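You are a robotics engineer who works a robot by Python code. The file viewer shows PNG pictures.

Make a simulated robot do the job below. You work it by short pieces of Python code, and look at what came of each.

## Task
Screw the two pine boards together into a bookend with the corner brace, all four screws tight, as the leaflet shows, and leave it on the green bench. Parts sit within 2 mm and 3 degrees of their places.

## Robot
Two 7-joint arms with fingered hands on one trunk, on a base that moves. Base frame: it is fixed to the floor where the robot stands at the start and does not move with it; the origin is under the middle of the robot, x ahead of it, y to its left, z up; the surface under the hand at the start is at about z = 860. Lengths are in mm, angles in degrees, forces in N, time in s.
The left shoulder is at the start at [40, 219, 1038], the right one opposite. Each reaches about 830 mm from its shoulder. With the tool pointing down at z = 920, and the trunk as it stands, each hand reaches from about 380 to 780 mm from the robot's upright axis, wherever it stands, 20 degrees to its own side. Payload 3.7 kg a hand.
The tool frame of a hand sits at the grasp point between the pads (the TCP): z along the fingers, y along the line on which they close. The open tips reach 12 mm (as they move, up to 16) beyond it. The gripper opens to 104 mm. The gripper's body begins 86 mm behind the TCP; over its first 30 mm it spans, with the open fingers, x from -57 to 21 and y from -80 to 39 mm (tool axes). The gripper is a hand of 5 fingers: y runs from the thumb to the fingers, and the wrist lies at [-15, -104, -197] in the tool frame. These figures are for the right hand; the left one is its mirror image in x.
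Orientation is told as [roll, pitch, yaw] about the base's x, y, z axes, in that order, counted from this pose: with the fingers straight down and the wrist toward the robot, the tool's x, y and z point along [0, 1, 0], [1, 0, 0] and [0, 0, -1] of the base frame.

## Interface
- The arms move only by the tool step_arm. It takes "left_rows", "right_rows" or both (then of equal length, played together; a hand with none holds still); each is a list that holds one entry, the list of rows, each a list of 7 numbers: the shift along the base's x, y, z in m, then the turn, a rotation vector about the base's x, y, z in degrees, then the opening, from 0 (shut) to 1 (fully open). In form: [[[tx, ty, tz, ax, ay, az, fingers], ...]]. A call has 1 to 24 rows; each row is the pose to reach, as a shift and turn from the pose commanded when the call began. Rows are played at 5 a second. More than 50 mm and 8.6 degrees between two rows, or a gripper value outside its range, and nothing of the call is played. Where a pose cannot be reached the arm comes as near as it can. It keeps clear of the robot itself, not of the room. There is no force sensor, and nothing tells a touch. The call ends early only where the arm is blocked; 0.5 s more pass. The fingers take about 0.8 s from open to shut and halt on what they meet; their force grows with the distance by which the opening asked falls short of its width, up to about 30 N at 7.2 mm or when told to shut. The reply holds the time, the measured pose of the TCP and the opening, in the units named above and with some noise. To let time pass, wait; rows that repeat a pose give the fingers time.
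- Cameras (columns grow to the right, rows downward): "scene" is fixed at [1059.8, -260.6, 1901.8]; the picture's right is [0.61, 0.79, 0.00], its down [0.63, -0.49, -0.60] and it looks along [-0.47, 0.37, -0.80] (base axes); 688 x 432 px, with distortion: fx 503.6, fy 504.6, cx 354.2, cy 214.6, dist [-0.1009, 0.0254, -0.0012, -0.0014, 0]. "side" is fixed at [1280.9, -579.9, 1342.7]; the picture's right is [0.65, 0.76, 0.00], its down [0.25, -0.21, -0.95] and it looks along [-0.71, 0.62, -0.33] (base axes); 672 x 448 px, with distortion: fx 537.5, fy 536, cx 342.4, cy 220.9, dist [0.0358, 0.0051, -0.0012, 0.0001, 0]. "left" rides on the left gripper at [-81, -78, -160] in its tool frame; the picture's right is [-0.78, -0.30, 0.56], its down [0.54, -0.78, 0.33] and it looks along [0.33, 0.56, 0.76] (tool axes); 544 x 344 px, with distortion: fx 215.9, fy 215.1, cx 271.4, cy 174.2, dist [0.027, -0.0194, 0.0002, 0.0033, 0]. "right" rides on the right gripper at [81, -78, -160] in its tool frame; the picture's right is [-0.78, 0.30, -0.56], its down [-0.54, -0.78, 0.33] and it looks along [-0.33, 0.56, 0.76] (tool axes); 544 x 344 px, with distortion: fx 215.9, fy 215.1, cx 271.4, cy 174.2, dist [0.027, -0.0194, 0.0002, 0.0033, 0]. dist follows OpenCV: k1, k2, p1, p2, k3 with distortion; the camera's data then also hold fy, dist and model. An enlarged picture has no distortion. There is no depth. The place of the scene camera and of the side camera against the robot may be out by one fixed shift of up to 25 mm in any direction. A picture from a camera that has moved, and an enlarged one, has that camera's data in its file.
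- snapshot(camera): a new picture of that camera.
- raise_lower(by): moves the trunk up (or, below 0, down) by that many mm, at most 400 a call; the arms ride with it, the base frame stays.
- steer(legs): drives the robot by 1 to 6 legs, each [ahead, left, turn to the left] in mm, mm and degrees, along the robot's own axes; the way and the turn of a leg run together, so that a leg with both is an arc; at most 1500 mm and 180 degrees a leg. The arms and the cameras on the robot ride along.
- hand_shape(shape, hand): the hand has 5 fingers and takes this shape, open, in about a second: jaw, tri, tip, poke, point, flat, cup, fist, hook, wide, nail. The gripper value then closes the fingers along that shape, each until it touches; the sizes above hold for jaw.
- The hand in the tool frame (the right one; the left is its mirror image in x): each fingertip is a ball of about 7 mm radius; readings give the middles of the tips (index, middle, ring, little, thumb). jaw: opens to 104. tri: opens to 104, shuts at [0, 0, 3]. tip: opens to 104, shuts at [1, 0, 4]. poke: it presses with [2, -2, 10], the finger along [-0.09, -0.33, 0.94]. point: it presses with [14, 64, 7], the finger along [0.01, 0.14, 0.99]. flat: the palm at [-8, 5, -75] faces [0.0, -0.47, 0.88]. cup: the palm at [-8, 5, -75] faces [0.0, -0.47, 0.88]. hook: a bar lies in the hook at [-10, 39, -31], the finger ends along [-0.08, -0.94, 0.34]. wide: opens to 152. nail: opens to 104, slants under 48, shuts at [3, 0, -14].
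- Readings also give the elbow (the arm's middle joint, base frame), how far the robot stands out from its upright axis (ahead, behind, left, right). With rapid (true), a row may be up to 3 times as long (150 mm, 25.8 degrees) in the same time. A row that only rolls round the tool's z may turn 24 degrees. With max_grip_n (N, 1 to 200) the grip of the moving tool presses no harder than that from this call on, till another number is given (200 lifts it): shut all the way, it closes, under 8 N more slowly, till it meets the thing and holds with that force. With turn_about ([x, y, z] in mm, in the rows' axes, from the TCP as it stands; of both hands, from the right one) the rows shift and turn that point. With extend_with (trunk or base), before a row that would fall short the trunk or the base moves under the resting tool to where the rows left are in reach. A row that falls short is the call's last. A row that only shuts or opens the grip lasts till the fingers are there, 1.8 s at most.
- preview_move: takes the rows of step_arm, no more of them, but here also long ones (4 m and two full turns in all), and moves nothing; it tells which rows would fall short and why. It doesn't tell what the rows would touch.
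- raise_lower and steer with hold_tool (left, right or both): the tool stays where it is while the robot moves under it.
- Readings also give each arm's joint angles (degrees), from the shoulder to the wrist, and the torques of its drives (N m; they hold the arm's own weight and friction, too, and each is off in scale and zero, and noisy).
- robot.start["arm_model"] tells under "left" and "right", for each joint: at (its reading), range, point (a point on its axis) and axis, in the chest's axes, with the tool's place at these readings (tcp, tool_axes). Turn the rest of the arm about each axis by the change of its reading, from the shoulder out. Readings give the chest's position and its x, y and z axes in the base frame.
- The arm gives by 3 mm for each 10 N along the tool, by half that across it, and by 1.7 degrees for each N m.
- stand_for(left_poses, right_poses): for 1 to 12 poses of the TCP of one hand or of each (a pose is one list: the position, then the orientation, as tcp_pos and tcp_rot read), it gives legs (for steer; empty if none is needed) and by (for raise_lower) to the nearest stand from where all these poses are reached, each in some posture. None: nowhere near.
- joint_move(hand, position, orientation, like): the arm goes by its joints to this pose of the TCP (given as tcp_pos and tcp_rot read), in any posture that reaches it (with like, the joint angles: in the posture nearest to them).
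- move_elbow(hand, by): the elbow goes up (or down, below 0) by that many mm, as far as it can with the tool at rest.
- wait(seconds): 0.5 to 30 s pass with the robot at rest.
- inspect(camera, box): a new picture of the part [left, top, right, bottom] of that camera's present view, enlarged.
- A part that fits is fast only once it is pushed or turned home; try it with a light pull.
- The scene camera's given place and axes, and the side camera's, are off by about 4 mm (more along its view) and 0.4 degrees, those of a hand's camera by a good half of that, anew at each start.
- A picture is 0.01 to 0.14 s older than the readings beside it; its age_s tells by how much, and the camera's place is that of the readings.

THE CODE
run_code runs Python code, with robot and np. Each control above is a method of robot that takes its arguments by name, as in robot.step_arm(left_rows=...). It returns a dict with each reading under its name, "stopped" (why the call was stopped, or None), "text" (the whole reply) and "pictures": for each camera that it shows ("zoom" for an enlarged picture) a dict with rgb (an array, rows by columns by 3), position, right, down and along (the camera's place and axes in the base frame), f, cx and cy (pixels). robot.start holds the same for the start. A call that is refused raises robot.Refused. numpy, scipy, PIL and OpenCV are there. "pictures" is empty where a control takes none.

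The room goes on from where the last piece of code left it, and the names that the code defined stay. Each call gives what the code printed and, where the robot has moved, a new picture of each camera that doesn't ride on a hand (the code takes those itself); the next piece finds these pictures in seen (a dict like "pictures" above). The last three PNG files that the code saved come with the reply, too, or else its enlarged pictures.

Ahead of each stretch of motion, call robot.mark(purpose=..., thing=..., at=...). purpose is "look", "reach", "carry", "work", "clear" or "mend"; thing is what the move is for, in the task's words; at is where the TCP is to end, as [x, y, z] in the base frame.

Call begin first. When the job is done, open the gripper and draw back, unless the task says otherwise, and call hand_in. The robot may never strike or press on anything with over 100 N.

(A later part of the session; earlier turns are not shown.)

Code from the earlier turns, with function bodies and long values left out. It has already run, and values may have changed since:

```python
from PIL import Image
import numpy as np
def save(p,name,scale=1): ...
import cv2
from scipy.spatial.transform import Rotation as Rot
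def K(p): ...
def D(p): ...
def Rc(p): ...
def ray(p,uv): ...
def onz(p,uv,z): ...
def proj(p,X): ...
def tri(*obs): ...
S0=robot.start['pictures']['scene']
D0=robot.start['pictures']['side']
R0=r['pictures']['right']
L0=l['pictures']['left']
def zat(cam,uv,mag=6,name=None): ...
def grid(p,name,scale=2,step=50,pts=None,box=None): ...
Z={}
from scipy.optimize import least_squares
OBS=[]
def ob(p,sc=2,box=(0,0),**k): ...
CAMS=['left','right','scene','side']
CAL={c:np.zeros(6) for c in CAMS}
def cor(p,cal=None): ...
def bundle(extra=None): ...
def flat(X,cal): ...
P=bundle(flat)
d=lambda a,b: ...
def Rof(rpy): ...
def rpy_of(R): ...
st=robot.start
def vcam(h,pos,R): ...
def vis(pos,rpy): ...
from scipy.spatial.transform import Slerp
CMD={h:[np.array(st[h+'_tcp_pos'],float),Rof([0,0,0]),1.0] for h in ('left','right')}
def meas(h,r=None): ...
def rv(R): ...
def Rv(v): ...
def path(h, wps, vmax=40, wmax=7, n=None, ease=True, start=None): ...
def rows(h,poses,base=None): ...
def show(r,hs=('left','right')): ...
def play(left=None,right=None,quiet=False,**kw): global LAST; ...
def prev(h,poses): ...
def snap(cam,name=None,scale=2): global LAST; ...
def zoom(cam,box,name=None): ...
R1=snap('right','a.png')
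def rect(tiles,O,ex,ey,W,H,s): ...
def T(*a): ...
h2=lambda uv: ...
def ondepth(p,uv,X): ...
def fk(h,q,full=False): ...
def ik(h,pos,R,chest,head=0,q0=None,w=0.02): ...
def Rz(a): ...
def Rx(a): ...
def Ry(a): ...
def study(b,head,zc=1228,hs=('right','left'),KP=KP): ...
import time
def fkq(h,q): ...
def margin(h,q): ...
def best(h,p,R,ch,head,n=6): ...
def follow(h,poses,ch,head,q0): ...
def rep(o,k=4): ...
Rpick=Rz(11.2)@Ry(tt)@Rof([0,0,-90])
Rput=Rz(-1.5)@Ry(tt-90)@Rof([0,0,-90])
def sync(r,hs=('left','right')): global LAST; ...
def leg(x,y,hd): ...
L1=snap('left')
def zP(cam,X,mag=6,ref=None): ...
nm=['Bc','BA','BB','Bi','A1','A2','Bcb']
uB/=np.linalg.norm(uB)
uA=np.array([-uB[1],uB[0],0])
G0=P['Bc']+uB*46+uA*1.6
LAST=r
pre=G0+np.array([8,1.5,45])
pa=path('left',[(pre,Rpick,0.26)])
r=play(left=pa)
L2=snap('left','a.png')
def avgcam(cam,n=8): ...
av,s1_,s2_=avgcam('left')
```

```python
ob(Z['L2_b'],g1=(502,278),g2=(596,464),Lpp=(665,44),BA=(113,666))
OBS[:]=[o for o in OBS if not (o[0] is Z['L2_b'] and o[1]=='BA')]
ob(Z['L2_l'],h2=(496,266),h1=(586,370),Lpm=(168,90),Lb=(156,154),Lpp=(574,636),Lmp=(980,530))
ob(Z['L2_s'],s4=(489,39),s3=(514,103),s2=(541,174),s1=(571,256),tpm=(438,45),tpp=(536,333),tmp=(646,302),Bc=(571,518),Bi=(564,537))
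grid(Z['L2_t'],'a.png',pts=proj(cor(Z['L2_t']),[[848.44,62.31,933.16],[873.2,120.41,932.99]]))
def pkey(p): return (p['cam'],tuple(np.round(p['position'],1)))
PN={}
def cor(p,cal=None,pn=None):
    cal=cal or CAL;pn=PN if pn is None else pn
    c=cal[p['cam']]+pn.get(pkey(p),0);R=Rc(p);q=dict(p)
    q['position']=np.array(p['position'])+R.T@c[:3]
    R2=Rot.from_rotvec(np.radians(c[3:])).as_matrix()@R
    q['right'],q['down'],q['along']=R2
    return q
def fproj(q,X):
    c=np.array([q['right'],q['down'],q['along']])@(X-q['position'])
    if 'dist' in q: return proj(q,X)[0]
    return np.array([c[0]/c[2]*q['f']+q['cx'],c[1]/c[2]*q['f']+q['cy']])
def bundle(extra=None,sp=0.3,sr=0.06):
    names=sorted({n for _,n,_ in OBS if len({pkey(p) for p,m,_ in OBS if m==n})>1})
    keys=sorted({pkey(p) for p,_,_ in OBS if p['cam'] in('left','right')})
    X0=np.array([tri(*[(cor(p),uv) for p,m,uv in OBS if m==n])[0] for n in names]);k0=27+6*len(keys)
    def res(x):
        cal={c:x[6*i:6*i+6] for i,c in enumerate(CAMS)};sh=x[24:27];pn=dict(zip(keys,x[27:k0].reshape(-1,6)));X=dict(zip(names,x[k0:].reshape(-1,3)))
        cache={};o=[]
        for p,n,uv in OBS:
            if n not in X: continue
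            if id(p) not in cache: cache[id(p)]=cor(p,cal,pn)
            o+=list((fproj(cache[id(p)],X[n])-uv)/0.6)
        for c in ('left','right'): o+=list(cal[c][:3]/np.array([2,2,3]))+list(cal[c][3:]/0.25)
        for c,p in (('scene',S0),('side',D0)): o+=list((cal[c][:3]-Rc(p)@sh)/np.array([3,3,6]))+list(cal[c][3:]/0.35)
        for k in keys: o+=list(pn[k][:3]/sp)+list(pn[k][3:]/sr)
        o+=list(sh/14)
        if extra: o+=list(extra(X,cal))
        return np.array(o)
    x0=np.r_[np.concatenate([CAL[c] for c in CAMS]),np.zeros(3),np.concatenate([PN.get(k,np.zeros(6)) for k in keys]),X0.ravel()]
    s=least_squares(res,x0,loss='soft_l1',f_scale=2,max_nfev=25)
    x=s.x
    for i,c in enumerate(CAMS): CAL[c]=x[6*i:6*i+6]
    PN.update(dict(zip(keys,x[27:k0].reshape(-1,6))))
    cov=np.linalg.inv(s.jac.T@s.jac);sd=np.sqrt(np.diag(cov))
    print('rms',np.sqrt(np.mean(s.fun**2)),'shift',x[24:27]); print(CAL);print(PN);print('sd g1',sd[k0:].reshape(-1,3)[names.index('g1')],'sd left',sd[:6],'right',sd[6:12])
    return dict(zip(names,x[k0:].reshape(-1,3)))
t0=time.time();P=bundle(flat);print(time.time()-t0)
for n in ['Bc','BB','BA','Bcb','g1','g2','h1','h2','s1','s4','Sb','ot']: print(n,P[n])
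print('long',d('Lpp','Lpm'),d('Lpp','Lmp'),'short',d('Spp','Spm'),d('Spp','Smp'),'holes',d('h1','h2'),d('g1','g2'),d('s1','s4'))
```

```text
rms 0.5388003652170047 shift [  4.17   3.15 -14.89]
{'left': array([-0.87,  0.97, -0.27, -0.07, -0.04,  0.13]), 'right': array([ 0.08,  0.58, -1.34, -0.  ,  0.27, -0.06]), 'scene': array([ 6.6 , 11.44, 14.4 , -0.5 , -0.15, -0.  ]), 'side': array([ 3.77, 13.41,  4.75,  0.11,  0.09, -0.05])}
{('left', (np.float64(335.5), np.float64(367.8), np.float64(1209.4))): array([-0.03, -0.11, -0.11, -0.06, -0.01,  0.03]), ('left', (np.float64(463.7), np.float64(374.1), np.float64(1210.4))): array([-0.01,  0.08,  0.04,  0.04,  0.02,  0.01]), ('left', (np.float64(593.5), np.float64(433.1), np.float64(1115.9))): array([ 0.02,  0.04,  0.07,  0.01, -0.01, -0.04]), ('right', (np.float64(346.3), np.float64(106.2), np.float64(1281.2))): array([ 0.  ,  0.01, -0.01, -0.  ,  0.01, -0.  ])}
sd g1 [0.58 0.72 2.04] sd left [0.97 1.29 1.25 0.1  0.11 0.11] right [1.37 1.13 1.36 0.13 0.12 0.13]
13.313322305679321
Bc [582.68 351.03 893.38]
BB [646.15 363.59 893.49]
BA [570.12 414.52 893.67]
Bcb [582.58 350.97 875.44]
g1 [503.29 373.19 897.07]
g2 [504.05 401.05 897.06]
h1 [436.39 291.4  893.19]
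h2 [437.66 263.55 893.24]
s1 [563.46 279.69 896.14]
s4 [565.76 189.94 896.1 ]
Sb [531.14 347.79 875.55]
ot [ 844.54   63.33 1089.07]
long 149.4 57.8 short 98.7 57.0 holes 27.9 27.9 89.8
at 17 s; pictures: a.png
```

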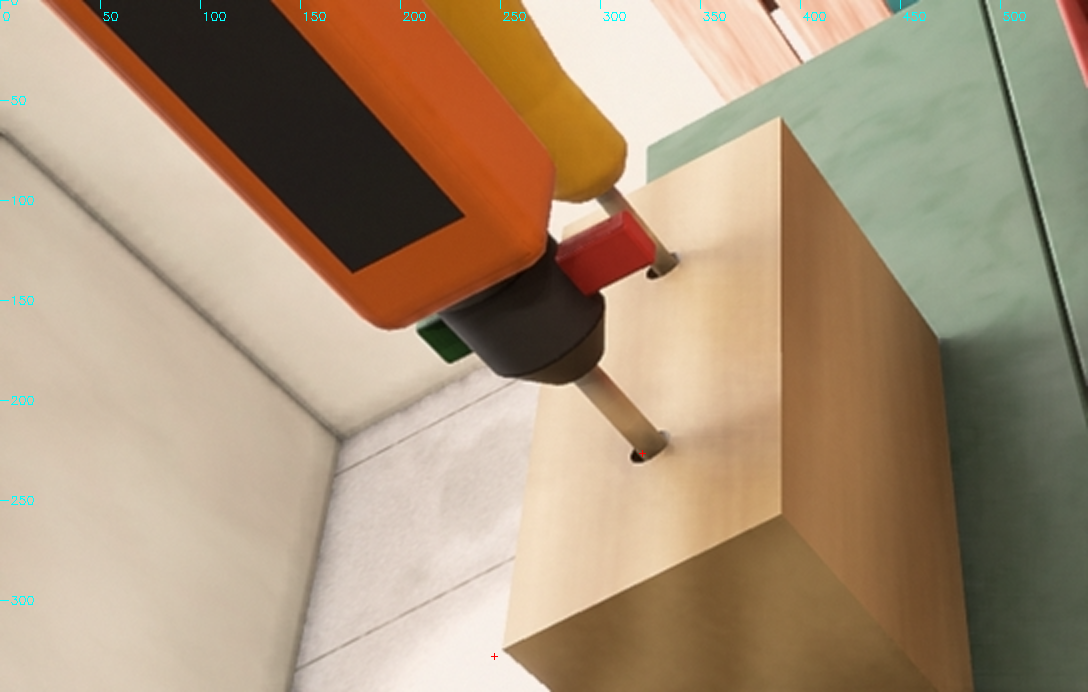

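```python
def circ(q,X,r,n=24):
    d=X-q['position'];d/=np.linalg.norm(d);a=np.cross(d,[0.1,0.2,1]);a/=np.linalg.norm(a);b=np.cross(d,a)
    t=np.linspace(0,2*np.pi,n,endpoint=False);return proj(q,X+r*(np.outer(np.cos(t),a)+np.outer(np.sin(t),b)))
def tips(h,r=None):
    r=r or LAST;p,R=meas(h,r);return p+np.array(r[h+'_fingertips'])@R.T
def dots(p,name,pts,scale=2,box=None,col=(255,0,0)):
    grid(p,name,scale=scale,box=box);im=np.array(Image.open(name));x0,y0=(max(0,int(box[0])),max(0,int(box[1]))) if box is not None else (0,0)
    for u,v in pts:
        if abs(u)<1e4 and abs(v)<1e4: cv2.circle(im,(int(round((u-x0+.5)*scale-.5)),int(round((v-y0+.5)*scale-.5))),1,col,-1)
    Image.fromarray(im).save(name)
Tp=tips('left');print(Tp)
Z['S_f']=zP('scene',Tp[0],6,S0);Z['L2_f']=zP('left',Tp[[0,1,4]].mean(0),4,L2)
for k,f in (('S_f','a.png'),('L2_f','b.png')):
    q=cor(Z[k]);dots(Z[k],f,np.vstack([circ(q,Tp[i],7) for i in (0,1,4)]),scale=4 if k=='S_f' else 2,box=(240,110,480,310) if k=='S_f' else None)
```

```text
[[630.5  340.78 937.05]
 [647.62 343.17 930.6 ]
 [675.25 376.52 982.92]
 [687.57 380.62 985.36]
 [630.85 383.17 935.11]]
at 17 s; pictures: a.png, b.png
```

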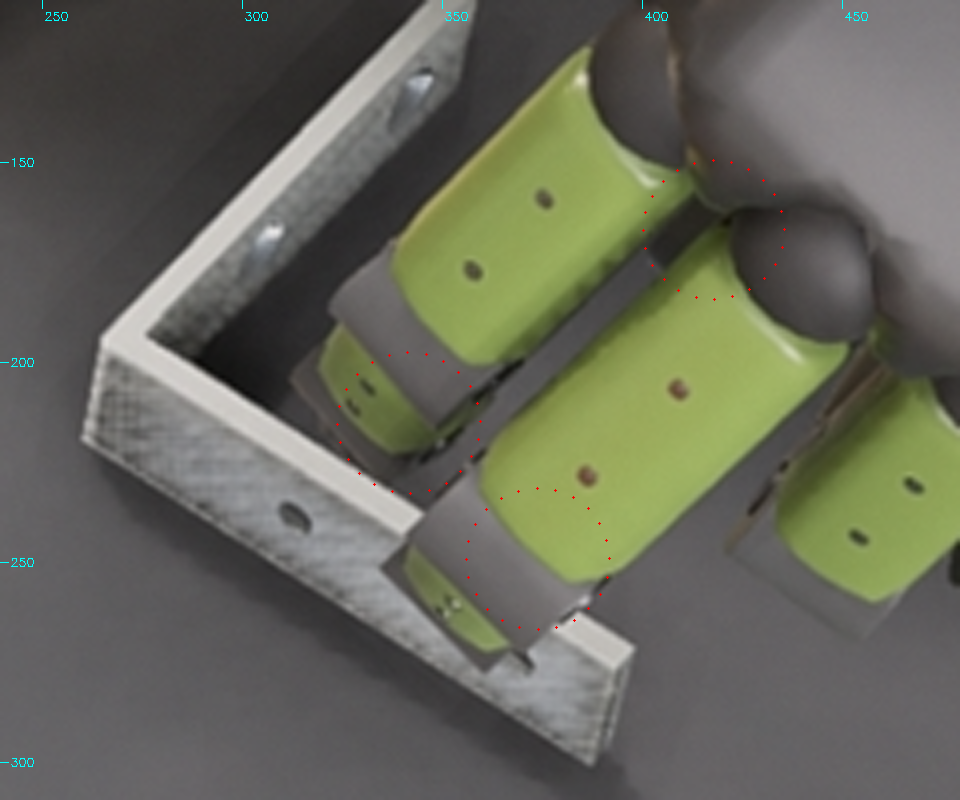

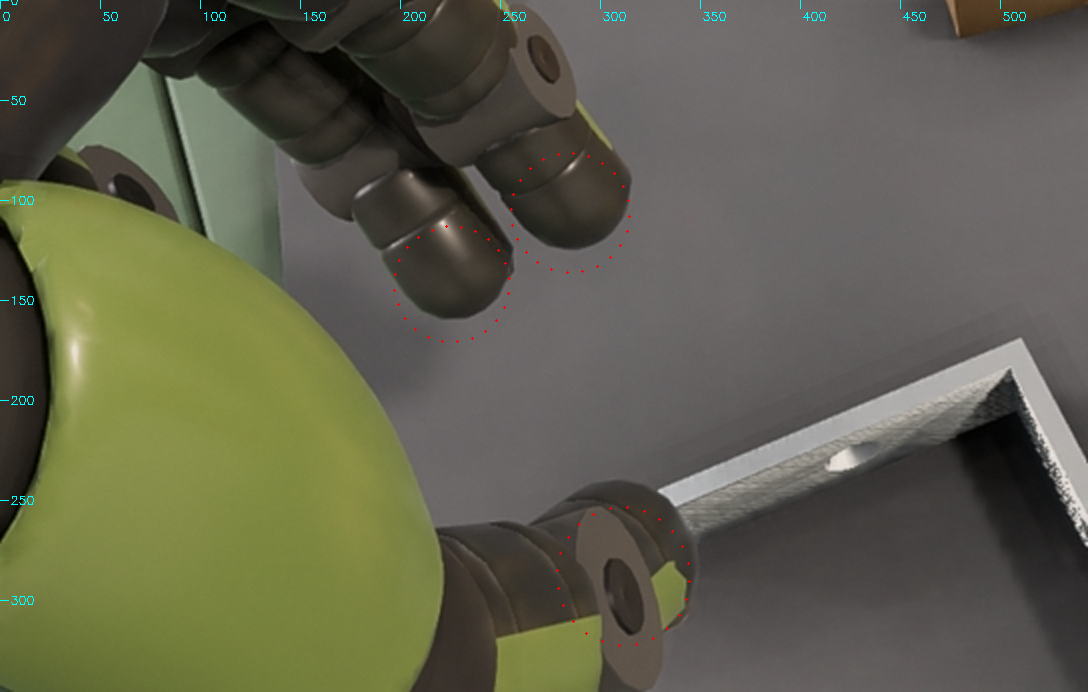

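```python
def snap(cam,name=None,scale=2):
    global LAST
    r=robot.snapshot(camera=cam);p=r['pictures'][cam];p['cam']=cam
    if 'left_tcp_pos' in r: LAST=r
    if name: save(p,name,scale)
    return p
r=robot.snapshot(camera='left');print([k for k in r]); print(r['text'])
p,R=meas('left');print(p,vcam('left',p,R)['position'],cor(L2)['position'],L2['position'],R.T@(L2['position']-p))
print(Rc(L2)@R); print(Rc(L0)@Rof(st['left_tcp_rot']))
print(L2['f'],L2['fy'],L2['cx'],L2['cy'],{k:v for k,v in Z['L2_f'].items() if k!='rgb'})
```

```text
['stopped', 'text', 'taken', 'pictures']
taken
[636.6 362.5 938.1] [ 594.98  435.32 1115.38] [ 594.52  433.97 1115.82] [ 593.5  433.1 1115.9] [ -82.02  -77.37 -160.44]
[[-0.78 -0.3   0.56]
 [ 0.53 -0.78  0.33]
 [ 0.33  0.56  0.76]]
[[-0.78 -0.3   0.56]
 [ 0.53 -0.78  0.33]
 [ 0.34  0.55  0.76]]
215.9 215.1 271.4 174.2 {'position': array([ 593.5,  433.1, 1115.9]), 'right': array([-0.95,  0.11, -0.29]), 'down': array([ 0.24,  0.84, -0.48]), 'along': array([ 0.19, -0.53, -0.83]), 'f': 865.9, 'cx': 254.5, 'cy': 33.2, 'age_s': 0.016, 'cam': 'left'}
at 17 s; pictures: none, as the robot has not moved
```

```python
REL={'left':[],'right':[]}
def addrel(h,p,pos,rpy):
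    R=Rof(rpy);REL[h].append((R.T@(p['position']-np.array(pos)),Rc(p)@R))
addrel('left',L0,st['left_tcp_pos'],st['left_tcp_rot']);addrel('right',R0,st['right_tcp_pos'],st['right_tcp_rot'])
addrel('left',L1,[561.6,427.7,1049.1],[-0.1,0.1,-17.1]);addrel('left',L2,LAST['left_tcp_pos'],LAST['left_tcp_rot'])
addrel('right',R1,[340.5,-69.6,1165.6],[-10.1,0.2,-50.0]);addrel('right',snap('right'),LAST['right_tcp_pos'],LAST['right_tcp_rot'])
def relmean(h):
    t=np.mean([a for a,b in REL[h]],0);R=Rot.from_matrix([b for a,b in REL[h]]).mean().as_matrix();return t,R
for h in REL:
    t,R=relmean(h);print(h,t,np.round(R,4).tolist());[print('   ',a,rv(b@R.T)) for a,b in REL[h]]
def snap(cam,name=None,scale=2):
    p=robot.snapshot(camera=cam)['pictures'][cam];p['cam']=cam
    if name: save(p,name,scale)
    return p
def tcp_from(p):
    h=p['cam'];t,Rr=relmean(h);R=Rc(p).T@Rr;return np.array(p['position'])-R@t,R
print(tcp_from(L2)[0],rpy_of(tcp_from(L2)[1]),CMD['left'][0],rpy_of(CMD['left'][1]))
```

```text
left [ -81.17  -78.02 -160.54] [[-0.7767, -0.2954, 0.5563], [0.5342, -0.777, 0.3332], [0.3338, 0.5559, 0.7612]]
    [ -81.18  -78.6  -160.16] [ 0.08  0.03 -0.07]
    [ -80.3   -78.09 -161.02] [-0.08 -0.05  0.06]
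    [ -82.02  -77.37 -160.44] [-0.    0.02  0.01]
right [  81.03  -78.67 -159.88] [[-0.7749, 0.2971, -0.5579], [-0.536, -0.7766, 0.331], [-0.3349, 0.5555, 0.7611]]
    [  82.08  -79.2  -160.06] [ 0.04 -0.06  0.06]
    [  79.8   -79.68 -160.1 ] [ 0.02 -0.01 -0.14]
    [  81.22  -77.13 -159.48] [-0.06  0.07  0.08]
[635.96 361.68 938.29] [-17.99  -0.11 -78.68] [637.26 362.62 937.5 ] [-18.    0.  -78.8]
at 17 s; pictures: none, as the robot has not moved
```

```python
FT=[]  # (cam, tip in tool frame, zoom picture, pixel)
ft=np.array(LAST['left_fingertips'])
for i,uv in ((0,(574,191)),(1,(455,260)),(4,(628,552))): FT.append(('left',ft[i],Z['L2_f'],np.array(h2(uv))))
CT={'left':np.array([-81,-78,-160.]),'right':np.array([81,-78,-160.])}
def extra2(X,cal):
    o=flat(X,cal)
    for h,t,p,uv in FT:
        Rr=relmean_c[h];c=Rv(cal[h][3:])@(Rr@(t-CT[h])-cal[h][:3])
        o+=list((np.array([c[0]/c[2]*p['f']+p['cx'],c[1]/c[2]*p['f']+p['cy']])-uv)/4.0)
    return o
relmean_c={h:relmean(h)[1] for h in REL}
P=bundle(extra2,0.5,0.07)
for n in ['Bc','BB','BA','Bcb','g1','g2','h1','h2','s1','s4','Sb','ot']: print(n,P[n])
print('long',d('Lpp','Lpm'),d('Lpp','Lmp'),'short',d('Spp','Spm'),d('Spp','Smp'),'holes',d('h1','h2'),d('g1','g2'),d('s1','s4'))
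print(extra2(P,CAL)[-6:])
```

```text
rms 0.5365592205702807 shift [  6.58   2.08 -14.6 ]
{'left': array([-0.83,  2.21, -0.13, -0.05, -0.02,  0.17]), 'right': array([ 0.01,  1.1 , -1.43, -0.01,  0.28, -0.02]), 'scene': array([ 7.31, 12.57, 11.47, -0.51, -0.12,  0.03]), 'side': array([ 4.52, 14.74,  1.15,  0.11,  0.13, -0.04])}
{('left', (np.float64(335.5), np.float64(367.8), np.float64(1209.4))): array([-0.05, -0.17, -0.15, -0.06, -0.01,  0.04]), ('left', (np.float64(463.7), np.float64(374.1), np.float64(1210.4))): array([-0.07, -0.04,  0.12,  0.03,  0.03,  0.03]), ('left', (np.float64(593.5), np.float64(433.1), np.float64(1115.9))): array([ 0.19,  0.11,  0.05,  0.01, -0.02, -0.05]), ('right', (np.float64(346.3), np.float64(106.2), np.float64(1281.2))): array([ 0.  ,  0.07, -0.04, -0.  ,  0.02, -0.  ])}
sd g1 [0.54 0.52 1.29] sd left [0.57 0.65 1.03 0.1  0.11 0.11] right [1.27 1.13 1.21 0.14 0.13 0.12]
Bc [582.79 351.84 891.75]
BB [646.49 364.49 891.86]
BA [570.14 415.53 892.04]
Bcb [582.7  351.78 873.75]
g1 [503.1  374.02 895.45]
g2 [503.84 401.98 895.44]
h1 [436.02 291.88 891.56]
h2 [437.32 263.94 891.61]
s1 [563.56 280.22 894.52]
s4 [565.94 190.15 894.48]
Sb [531.06 348.55 873.85]
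ot [ 845.87   63.27 1088.15]
long 149.9 58.0 short 99.1 57.2 holes 28.0 28.0 90.1
[np.float64(-0.109130355257534), np.float64(0.13717834170184062), np.float64(-0.05875365917626141), np.float64(0.500405954503556), np.float64(-0.2389677353770452), np.float64(0.21124331564602983)]
at 17 s; pictures: none, as the robot has not moved
```

```python
CMD['left'][0]=CMD['left'][0]+np.array([-0.8,-0.5,0.6])
uB=(P['BB']-P['Bc']);uB[2]=0;uB/=np.linalg.norm(uB);uA=np.array([-uB[1],uB[0],0])
G0=P['Bc']+uB*47+uA*1.6;G0[2]=889.2;print(G0)
robot.mark(purpose='reach',thing='corner brace',at=G0.tolist())
pa=path('left',[(G0+[1,0.2,12],Rpick,0.26),(G0,Rpick,0.22)],vmax=16)
pa+=[(G0,Rpick,0.1),(G0,Rpick,0.0),(G0,Rpick,0.0),(G0,Rpick,0.0)]
r=play(left=pa);print(r['left_fingertips']);print(tips('left'))
L3=snap('left');addrel('left',L3,r['left_tcp_pos'],r['left_tcp_rot']);print(tcp_from(L3)[0])
Z['L3']=zP('left',G0,3,L3);grid(Z['L3'],'a.png')
Z['S3']=zP('scene',G0,6,S0);grid(Z['S3'],'b.png',pts=proj(cor(Z['S3']),[P[n] for n in ('Bc','BA','BB','Bcb','B1','B2')]))
```

```text
[628.58 362.56 889.2 ]
t 20.7 stopped None
left [627.6 361.4 891.6] [-18.0, -0.1, -78.8] w 0.3 err [-0.98 -1.16  2.4 ] [-0.1  -0.02 -0.  ] 
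   q [50.0, 41.6, -20.4, 41.8, 81.9, -99.1, -70.6] tq [9.64, 6.65, 2.9, 3.84, 0.6, -0.2, 0.0] elb [387.5, 458.5, 1082.0]
[[-9.7, 4.7, 2.4], [8.9, 5.0, 3.1], [24.8, -7.1, -59.7], [36.2, -6.8, -65.2], [-0.4, -5.9, 1.4]]
[[618.74 354.85 892.32]
 [635.94 357.94 885.91]
 [667.44 376.61 940.7 ]
 [679.8  378.76 942.41]
 [625.66 367.03 890.38]]
[627.84 361.46 889.91]
at 21 s; pictures: scene, side, a.png, b.png
```

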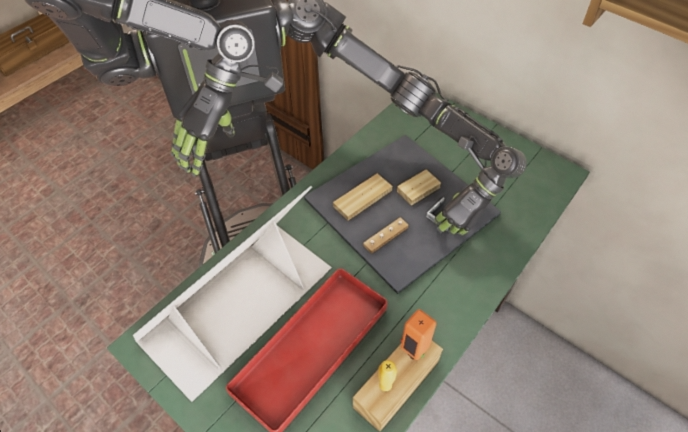

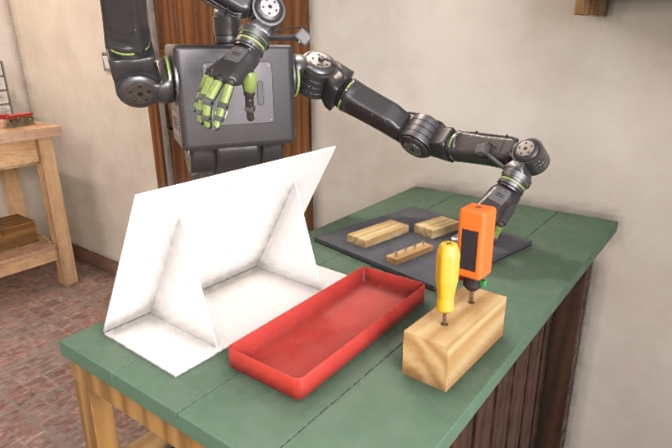

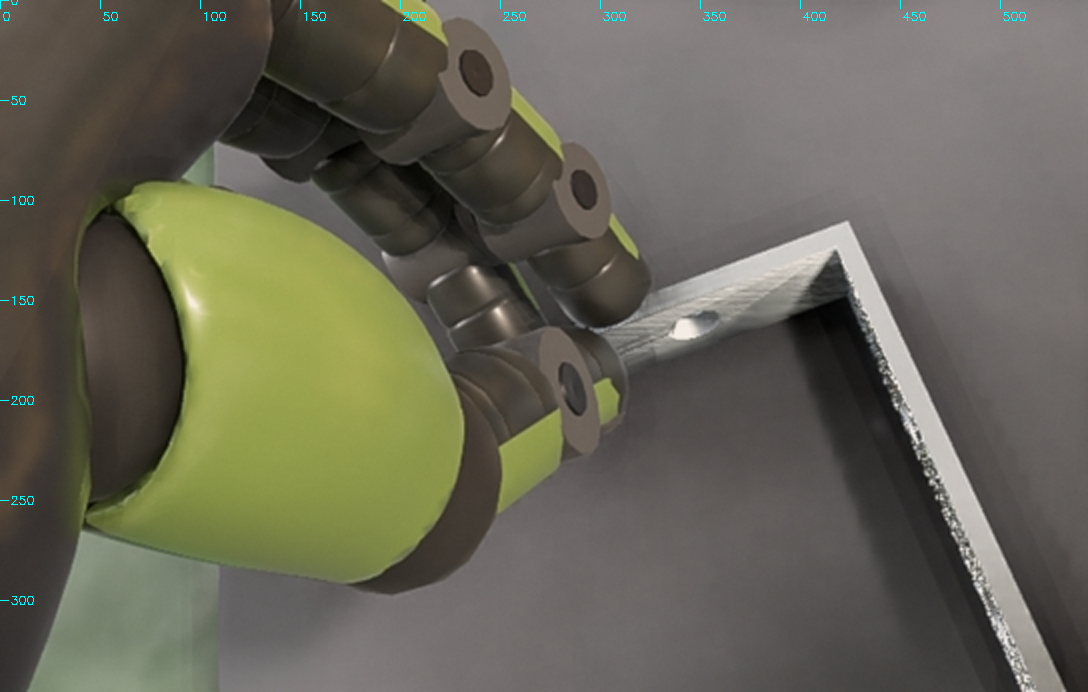

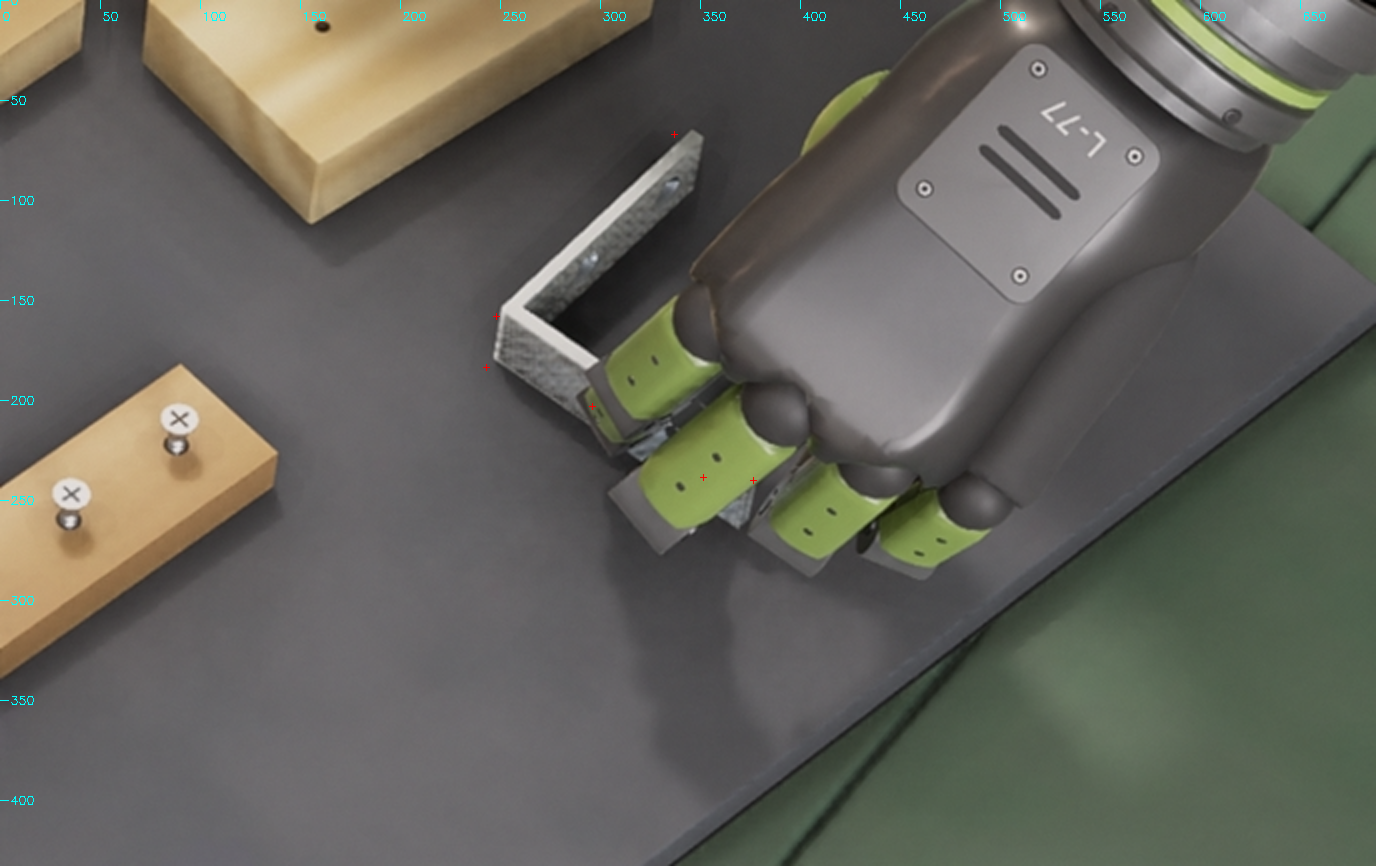

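```python
G1=G0+np.array([0,0.8,-3.3])
robot.mark(purpose='mend',thing='corner brace',at=G1.tolist())
pa=[(G0,Rpick,0.1),(G0,Rpick,0.1),(G1,Rpick,0.1),(G1,Rpick,0.1),(G1,Rpick,0.05),(G1,Rpick,0.0),(G1,Rpick,0.0)]
r=play(left=pa);print(r['left_fingertips']);print(tips('left'))
L3=snap('left');addrel('left',L3,r['left_tcp_pos'],r['left_tcp_rot']);print(tcp_from(L3)[0])
Z['L3']=zP('left',G0,3,L3);grid(Z['L3'],'a.png')
Z['S3']=zP('scene',G0,6,S0);grid(Z['S3'],'b.png',pts=proj(cor(Z['S3']),[P[n] for n in ('Bc','BA','BB','Bcb','B1','B2')]))
```

```text
t 23.5 stopped None
left [628.5 362.8 886.7] [-18.0, -0.1, -78.8] w 0.5 err [-0.08 -0.56  0.8 ] [-0.1  -0.02 -0.  ] 
   q [50.2, 41.4, -20.5, 41.1, 81.7, -98.9, -71.2] tq [9.55, 7.09, 3.27, 4.34, 0.59, -0.19, -0.02] elb [388.2, 454.1, 1084.6]
[[-9.7, 4.7, 2.4], [7.6, 6.7, 2.6], [25.0, -6.3, -57.5], [36.0, -8.0, -66.0], [0.1, -6.0, 2.2]]
[[619.64 356.25 887.42]
 [636.11 357.47 881.89]
 [668.01 377.13 933.65]
 [680.52 381.35 938.33]
 [626.76 368.57 884.57]]
[628.3  362.1  886.51]
at 23 s; pictures: scene, side, a.png, b.png
```

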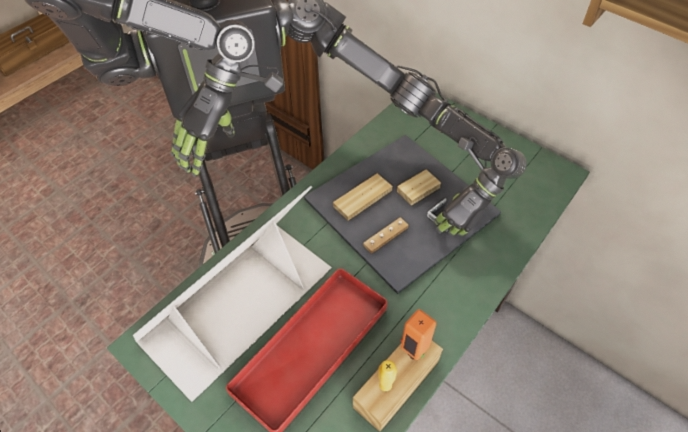

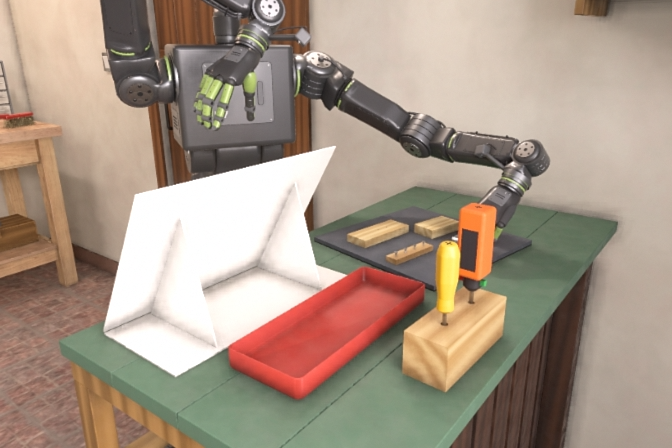

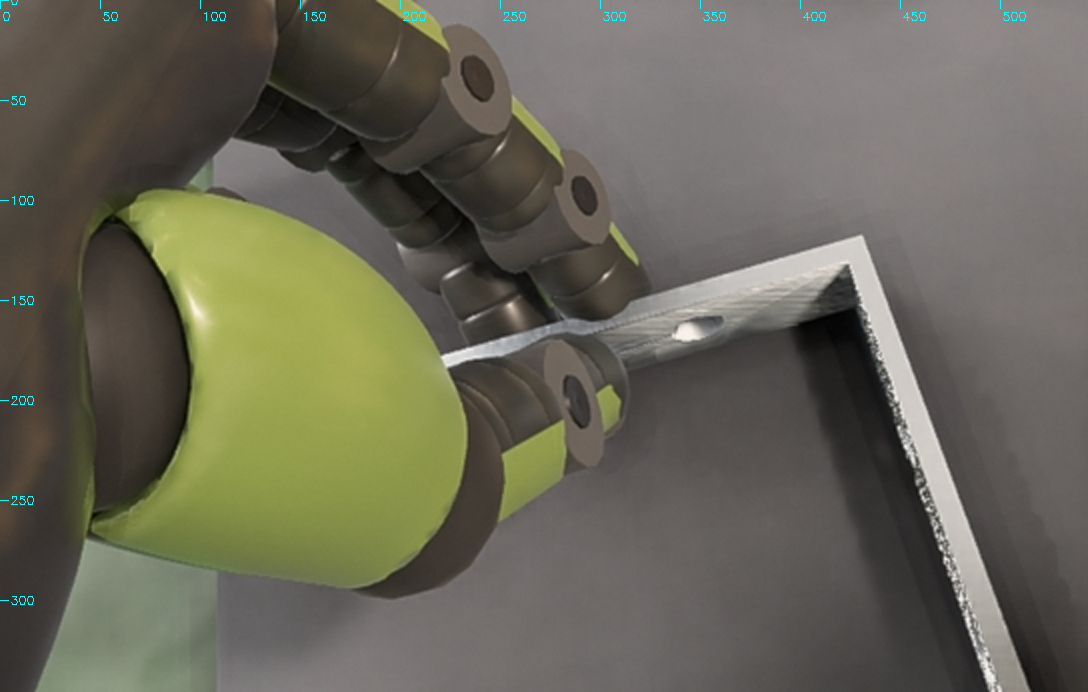

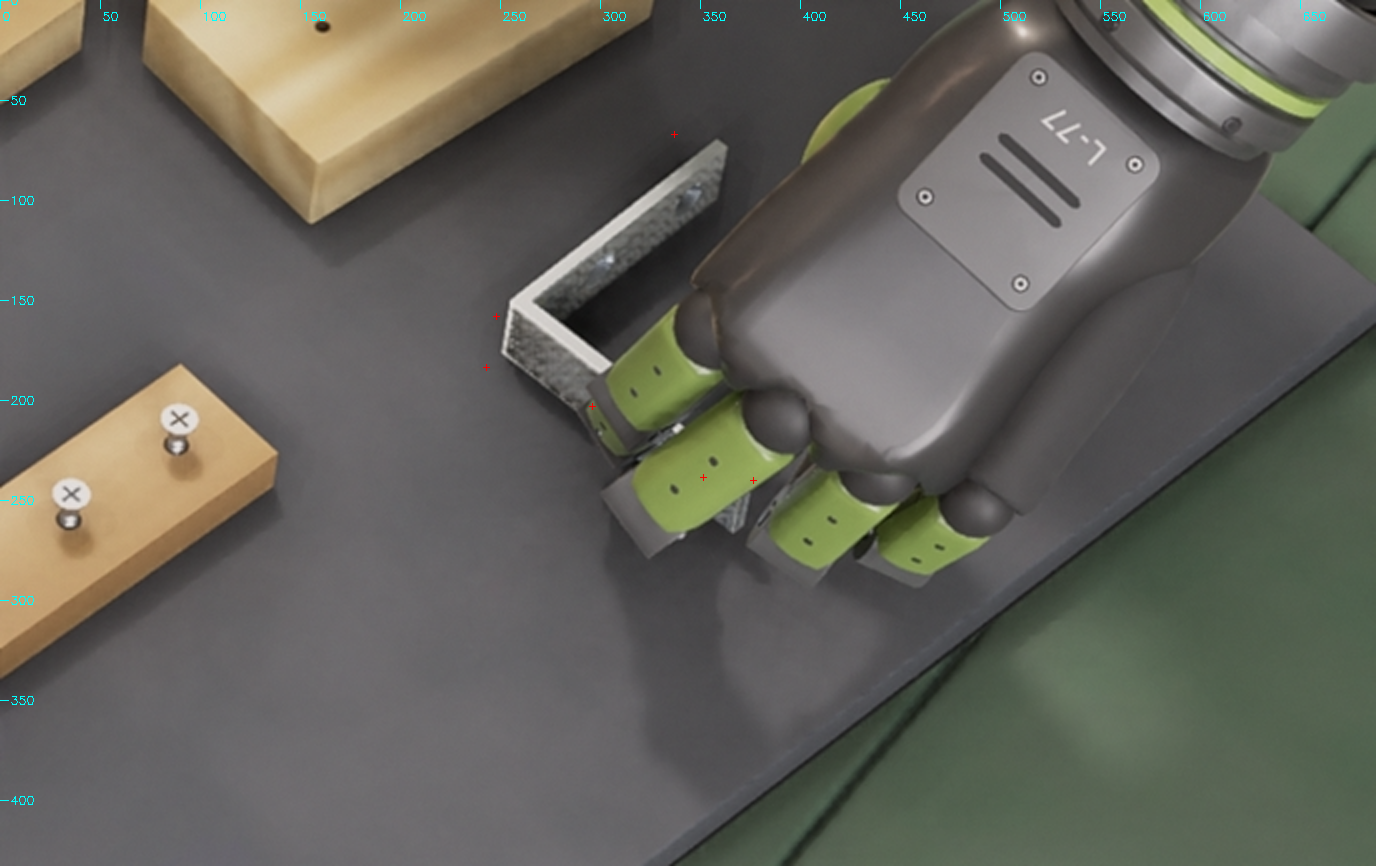

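```python
q=cor(Z['S3']);c_=onz(q,h2((511,299)),891.8);a_=onz(q,h2((719,139)),891.8)
av_=(a_-c_)/np.linalg.norm(a_-c_);print(c_,av_,np.linalg.norm(a_-c_))
RB=np.array([[0,0,-1.],av_,np.cross([0,0,-1.],av_)]).T;OB=c_-[0,0,9]
def hold(h,O,R):   # object pose in the commanded tool frame
    p,Rh,_=CMD[h];return Rh.T@(O-p),Rh.T@R
def handfor(rel,O,R):
    Rh=R@rel[1].T;return O-Rh@rel[0],Rh
relB=hold('left',OB,RB)
ds=(P['Spp']-P['Spm'])+(P['Smp']-P['Smm'])+2*(P['g2']-P['g1']);ds[2]=0;ds/=np.linalg.norm(ds);yawS=-np.degrees(np.arctan2(ds[0],ds[1]));print(yawS)
RS=Rz(yawS);OS=(P['g1']+P['g2'])/2-40*ds;print(OS,(P['Spm']+P['Smm'])/2)
pp,Rp=handfor(relB,OS+[0,0,14],RS);print(pp,rpy_of(Rp),vcam('left',pp-[0,0,14],Rp)['position'])
robot.mark(purpose='carry',thing='corner brace',at=(pp-[0,0,14]).tolist())
Rmid=Slerp([0,1],Rot.from_matrix([Rpick,Rp]))(0.55).as_matrix()
pa=path('left',[(G1+[-2,0,30],Rpick,0),([560,354,978],Rmid,0),(pp+[2,0,14],Rp,0),(pp,Rp,0)],vmax=25,wmax=6)
print(len(pa));
low=[ (p+R@(relB[0]+relB[1]@np.array(v)))  for p,R,g in pa for v in ([9,0,0],[-9,0,0],[9,65,0],[-9,65,0])]
print([np.round(x) for x in low if x[0]<545 and x[2]<912])
r=play(left=pa);print(r['left_fingertips'])
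```

```text
[581.4  357.42 891.8 ] [-0.07  1.   -0.  ] 65.13650896337138
-1.3437235649606476
[502.53 348.01 895.44] [502.71 348.43 895.33]
[499.5  350.85 956.92] [ 72.    -7.37 -91.34] [324.64 431.12 906.79]
19
[array([512., 348., 909.]), array([494., 348., 909.]), array([513., 413., 909.]), array([495., 413., 909.])]
t 28.1 stopped None
left [500.4 350.5 959.5] [71.9, -7.7, -91.4] w 0.2 err [ 0.9  -0.35  2.58] [-0.33  0.11 -0.07] 
   q [-32.7, 18.6, 34.9, 126.4, 93.7, -45.0, -132.1] tq [-0.57, 5.47, 2.93, 5.22, 0.52, 0.73, -0.02] elb [28.1, 467.7, 963.9]
[[-6.6, 6.1, 3.7], [7.9, 4.6, 2.4], [24.9, -3.6, -66.0], [36.8, -5.9, -70.6], [-1.5, -5.9, 2.1]]
at 28 s; pictures: scene, side
```

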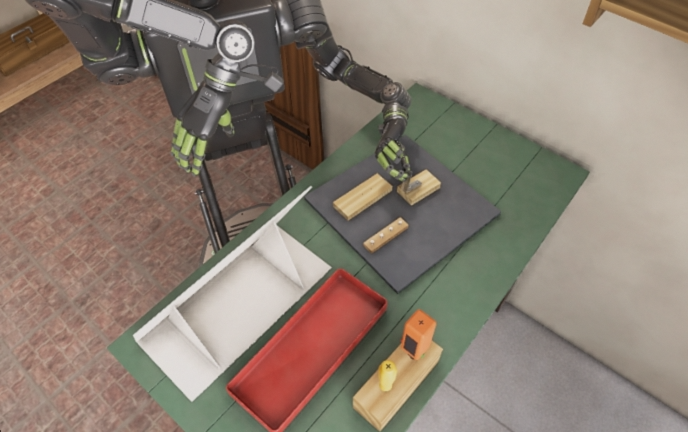

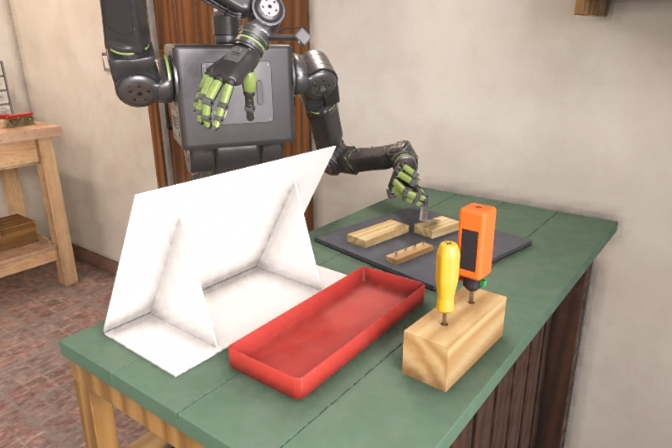

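```python
def wire(edges,O,R,n=None):
    o=[]
    for a,b in edges:
        a=np.array(a,float);b=np.array(b,float);m=n or max(2,int(np.linalg.norm(b-a)/2.5))
        o+=[O+R@(a+(b-a)*t) for t in np.linspace(0,1,m)]
    return np.array(o)
TH=3.2
prof=[(0,0),(65,0),(65,TH),(TH,TH),(TH,65),(0,65)]
BE=[((x,*prof[i]),(x,*prof[(i+1)%6])) for x in(-9,9) for i in range(6)]+[((-9,*p),(9,*p)) for p in prof]
def views(X,tag,cams=('scene','side','left'),mags=(6,6,3)):
    o=[]
    for c,m in zip(cams,mags):
        ref={'scene':S0,'side':D0}.get(c) or snap(c)
        Z[tag+c]=zP(c,X,m,ref);o.append(Z[tag+c])
    return o
def crop(p,X,w=110,h=85):
    u,v=proj(cor(p),X)[0];H,W=p['rgb'].shape[:2]
    x0=int(np.clip(u-w,0,max(0,W-2*w)));y0=int(np.clip(v-h,0,max(0,H-2*h)));return (x0,y0,x0+2*w,y0+2*h)
Xc=OS+[0,28,35]
V=views(Xc,'b4')
BX=[crop(V[0],Xc,130,110),crop(V[1],Xc,130,110),(0,0,544,344)];print(BX)
for v,f,b,s in zip(V,('a.png','b.png','c.png'),BX,(4,4,2)): grid(v,f,scale=s,box=b)
```

```text
[(211, 108, 471, 328), (203, 115, 463, 335), (0, 0, 544, 344)]
at 28 s; pictures: a.png, b.png, c.png
```

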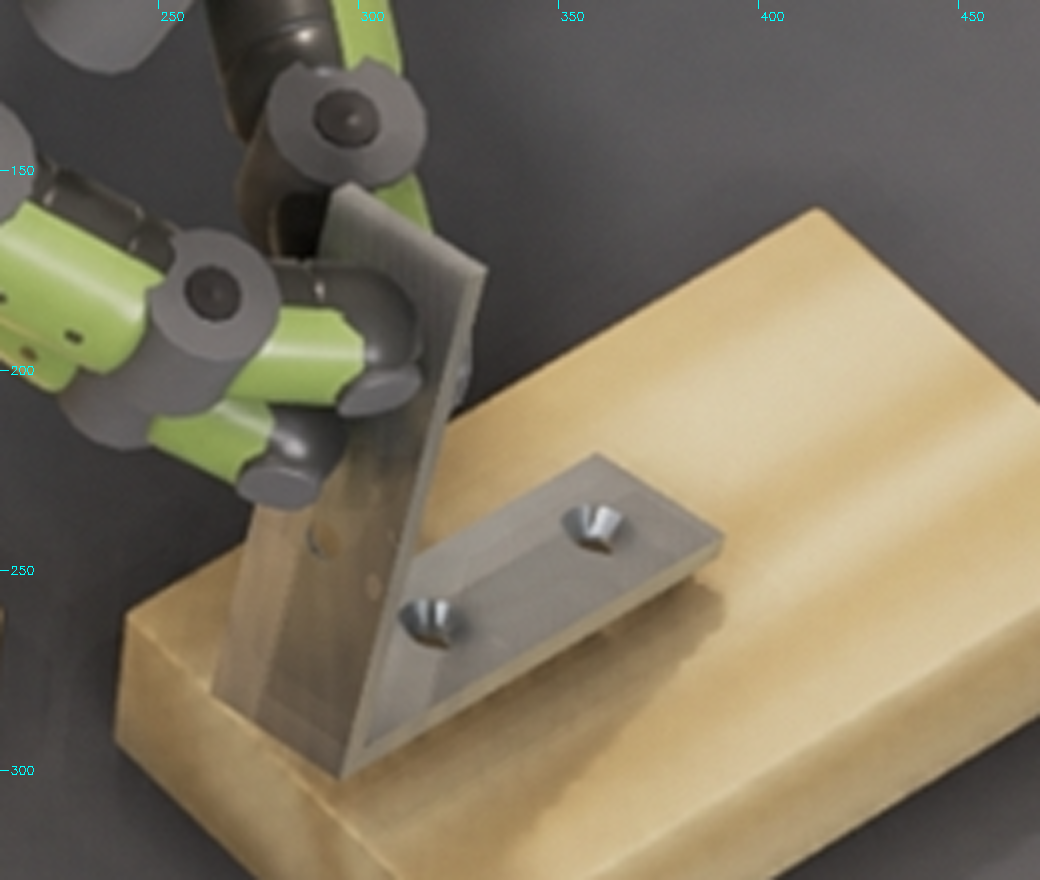

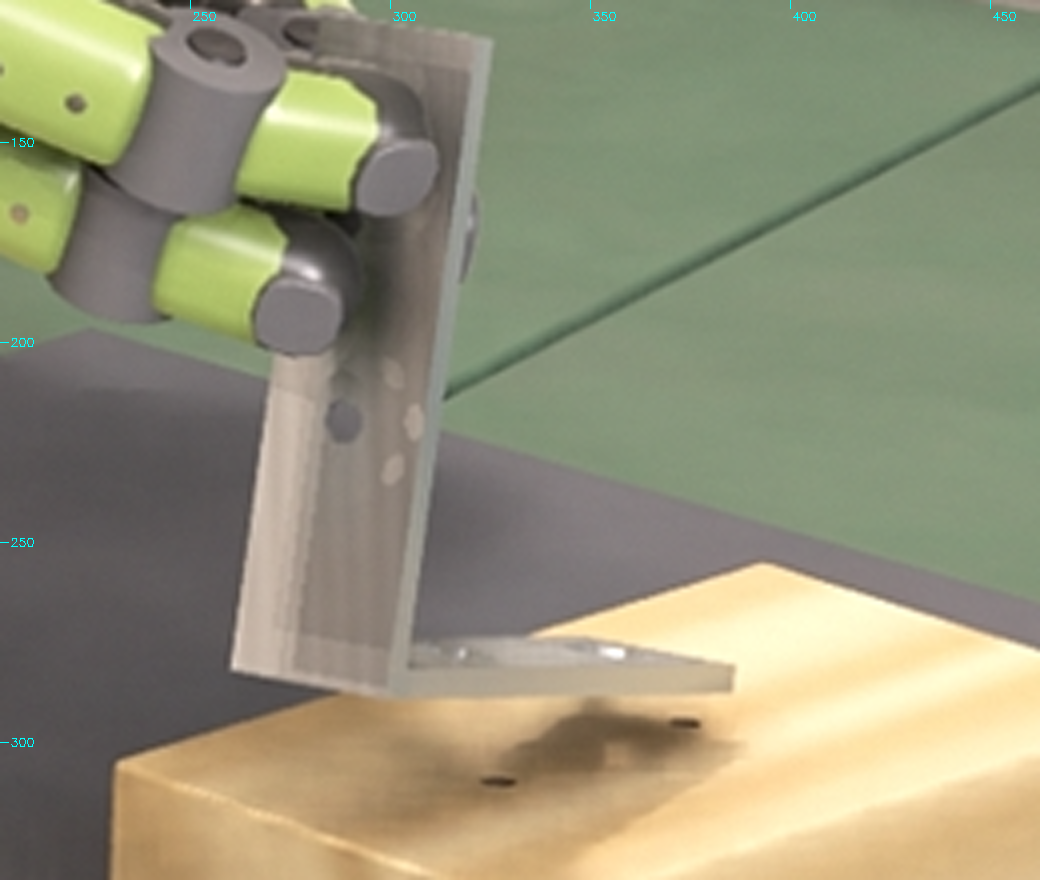

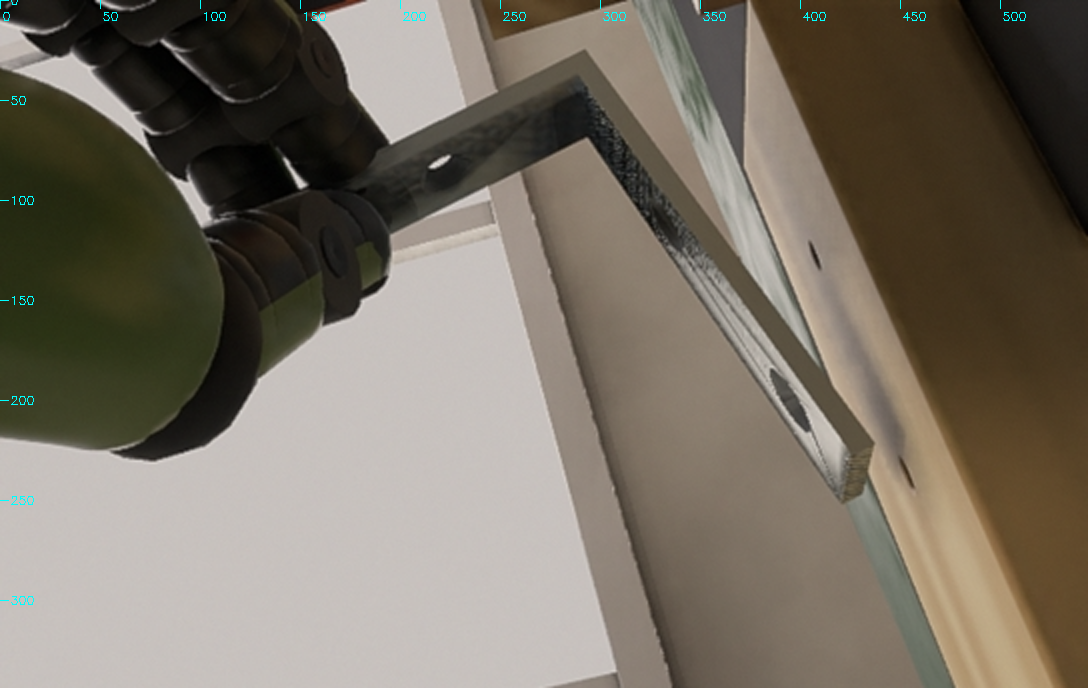

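```python
def px(p,sc,box,lst): return [(p,np.array(m,float),np.array([(x+.5)/sc-.5+box[0],(y+.5)/sc-.5+box[1]])) for m,(x,y) in lst]
def fitpose(obs,O,R,planar=False):
    qs={id(p):cor(p) for p,_,_ in obs}
    def un(x): return (O+np.r_[x[:2],0],Rz(x[2])@R) if planar else (O+x[:3],Rv(x[3:])@R)
    def f(x):
        O2,R2=un(x);return np.concatenate([fproj(qs[id(p)],O2+R2@m)-uv for p,m,uv in obs])
    s=least_squares(f,np.zeros(3 if planar else 6),loss='soft_l1');print('res',np.round(s.fun,1));return un(s.x)
ob(V[2],g1=(815,255),g2=(907,472))
q=cor(V[2]);print(proj(q,[P['g1'],P['g2']])*2+.5)
o1=px(V[0],4,BX[0],[((-9,0,0),(212,692)),((9,0,0),(341,779)),((9,65,TH),(724,535)),((-9,65,TH),(596,452)),((9,TH,65),(488,269)),((-9,TH,65),(347,182)),((0,26,TH),(432,620)),((0,54,TH),(595,525))])
o2=px(V[1],4,BX[1],[((-9,0,0),(231,670)),((9,0,0),(390,696)),((9,65,0),(733,692)),((9,65,TH),(735,665)),((9,TH,65),(494,41)),((0,0,26),(343,421))])
o3=px(V[2],2,(0,0),[((-9,0,0),(585,49)),((-9,65,0),(873,444)),((9,65,TH),(843,504)),((9,65,0),(863,493)),((9,TH,TH),(587,138))])
Ob,Rb=fitpose(o1+o2,OS+[0,0,14],RS);print(Ob-OS,rv(Rb@RS.T))
O3,R3=fitpose(o3,OS+[0,0,14],RS);print(O3-OS,rv(R3@RS.T))
relB=hold('left',Ob,Rb);pp,Rp=handfor(relB,OS,RS);print(pp,rpy_of(Rp),vcam('left',pp,Rp)['position'])
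print(proj(cor(V[1]),[P['g1'],P['g2']]),[(x/4+203-.375,y/4+115-.375) for x,y in ((498,781),(683,723))])
```

```text
[[804.12 265.68]
 [894.38 484.78]]
res [-0.5  0.7 -0.1  0.6  0.4 -0.7 -0.  -0.5 -0.  -0.7  1.2 -0.3  0.9  0.8  0.7  0.7 -0.  -0.2 -1.1  0.7 -0.8  0.3 -0.2 -0.7 -0.2 -0.4  0.1  0.2]
[ 5.74 -9.97 19.89] [-13.81  -4.08   8.57]
res [-0.4  0.1  0.3 -0.  -0.9  0.2  0.4 -0.2  0.4 -0.1]
[  5.15 -10.67  18.14] [-13.84  -2.67   7.45]
[498.06 351.43 939.48] [ 66.6    5.98 -99.89] [336.21 461.56 938.55]
[[327.01 309.86]
 [373.45 295.26]] [(327.125, 309.875), (373.375, 295.375)]
at 28 s; pictures: none, as the robot has not moved
```

```python
robot.mark(purpose='carry',thing='corner brace',at=pp.tolist())
pa=path('left',[(pp+[0,0,4],Rp,0)],vmax=8,wmax=4)
r=play(left=pa);print(r['left_fingertips'])
Xc=OS+[0,28,27]
V=views(Xc,'b5');BX=[crop(V[0],Xc,130,110),crop(V[1],Xc,130,110),(0,0,544,344)];print(BX)
def over(V,BX,W,S_=(4,4,2)):
    for v,f,b,s in zip(V,('a.png','b.png','c.png'),BX,S_): dots(v,f,proj(cor(v),W) if W is not None else [],scale=s,box=b)
over(V,BX,None)
```

```text
t 29.8 stopped None
left [497.9 350.8 945.2] [66.6, 5.8, -100.2] w 0.4 err [-0.16 -0.63  1.72] [-0.17  0.03 -0.31] 
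   q [-33.4, 29.5, 33.7, 126.4, 87.1, -51.1, -128.1] tq [0.45, 6.66, 3.6, 4.45, 0.46, 1.04, 0.0] elb [56.7, 518.4, 992.0]
[[-6.6, 6.1, 3.7], [8.6, 5.1, 1.9], [24.9, -3.6, -66.0], [36.8, -5.9, -70.6], [0.3, -5.4, 1.6]]
[(212, 108, 472, 328), (208, 113, 468, 333), (0, 0, 544, 344)]
at 30 s; pictures: scene, side, a.png, b.png, c.png
```

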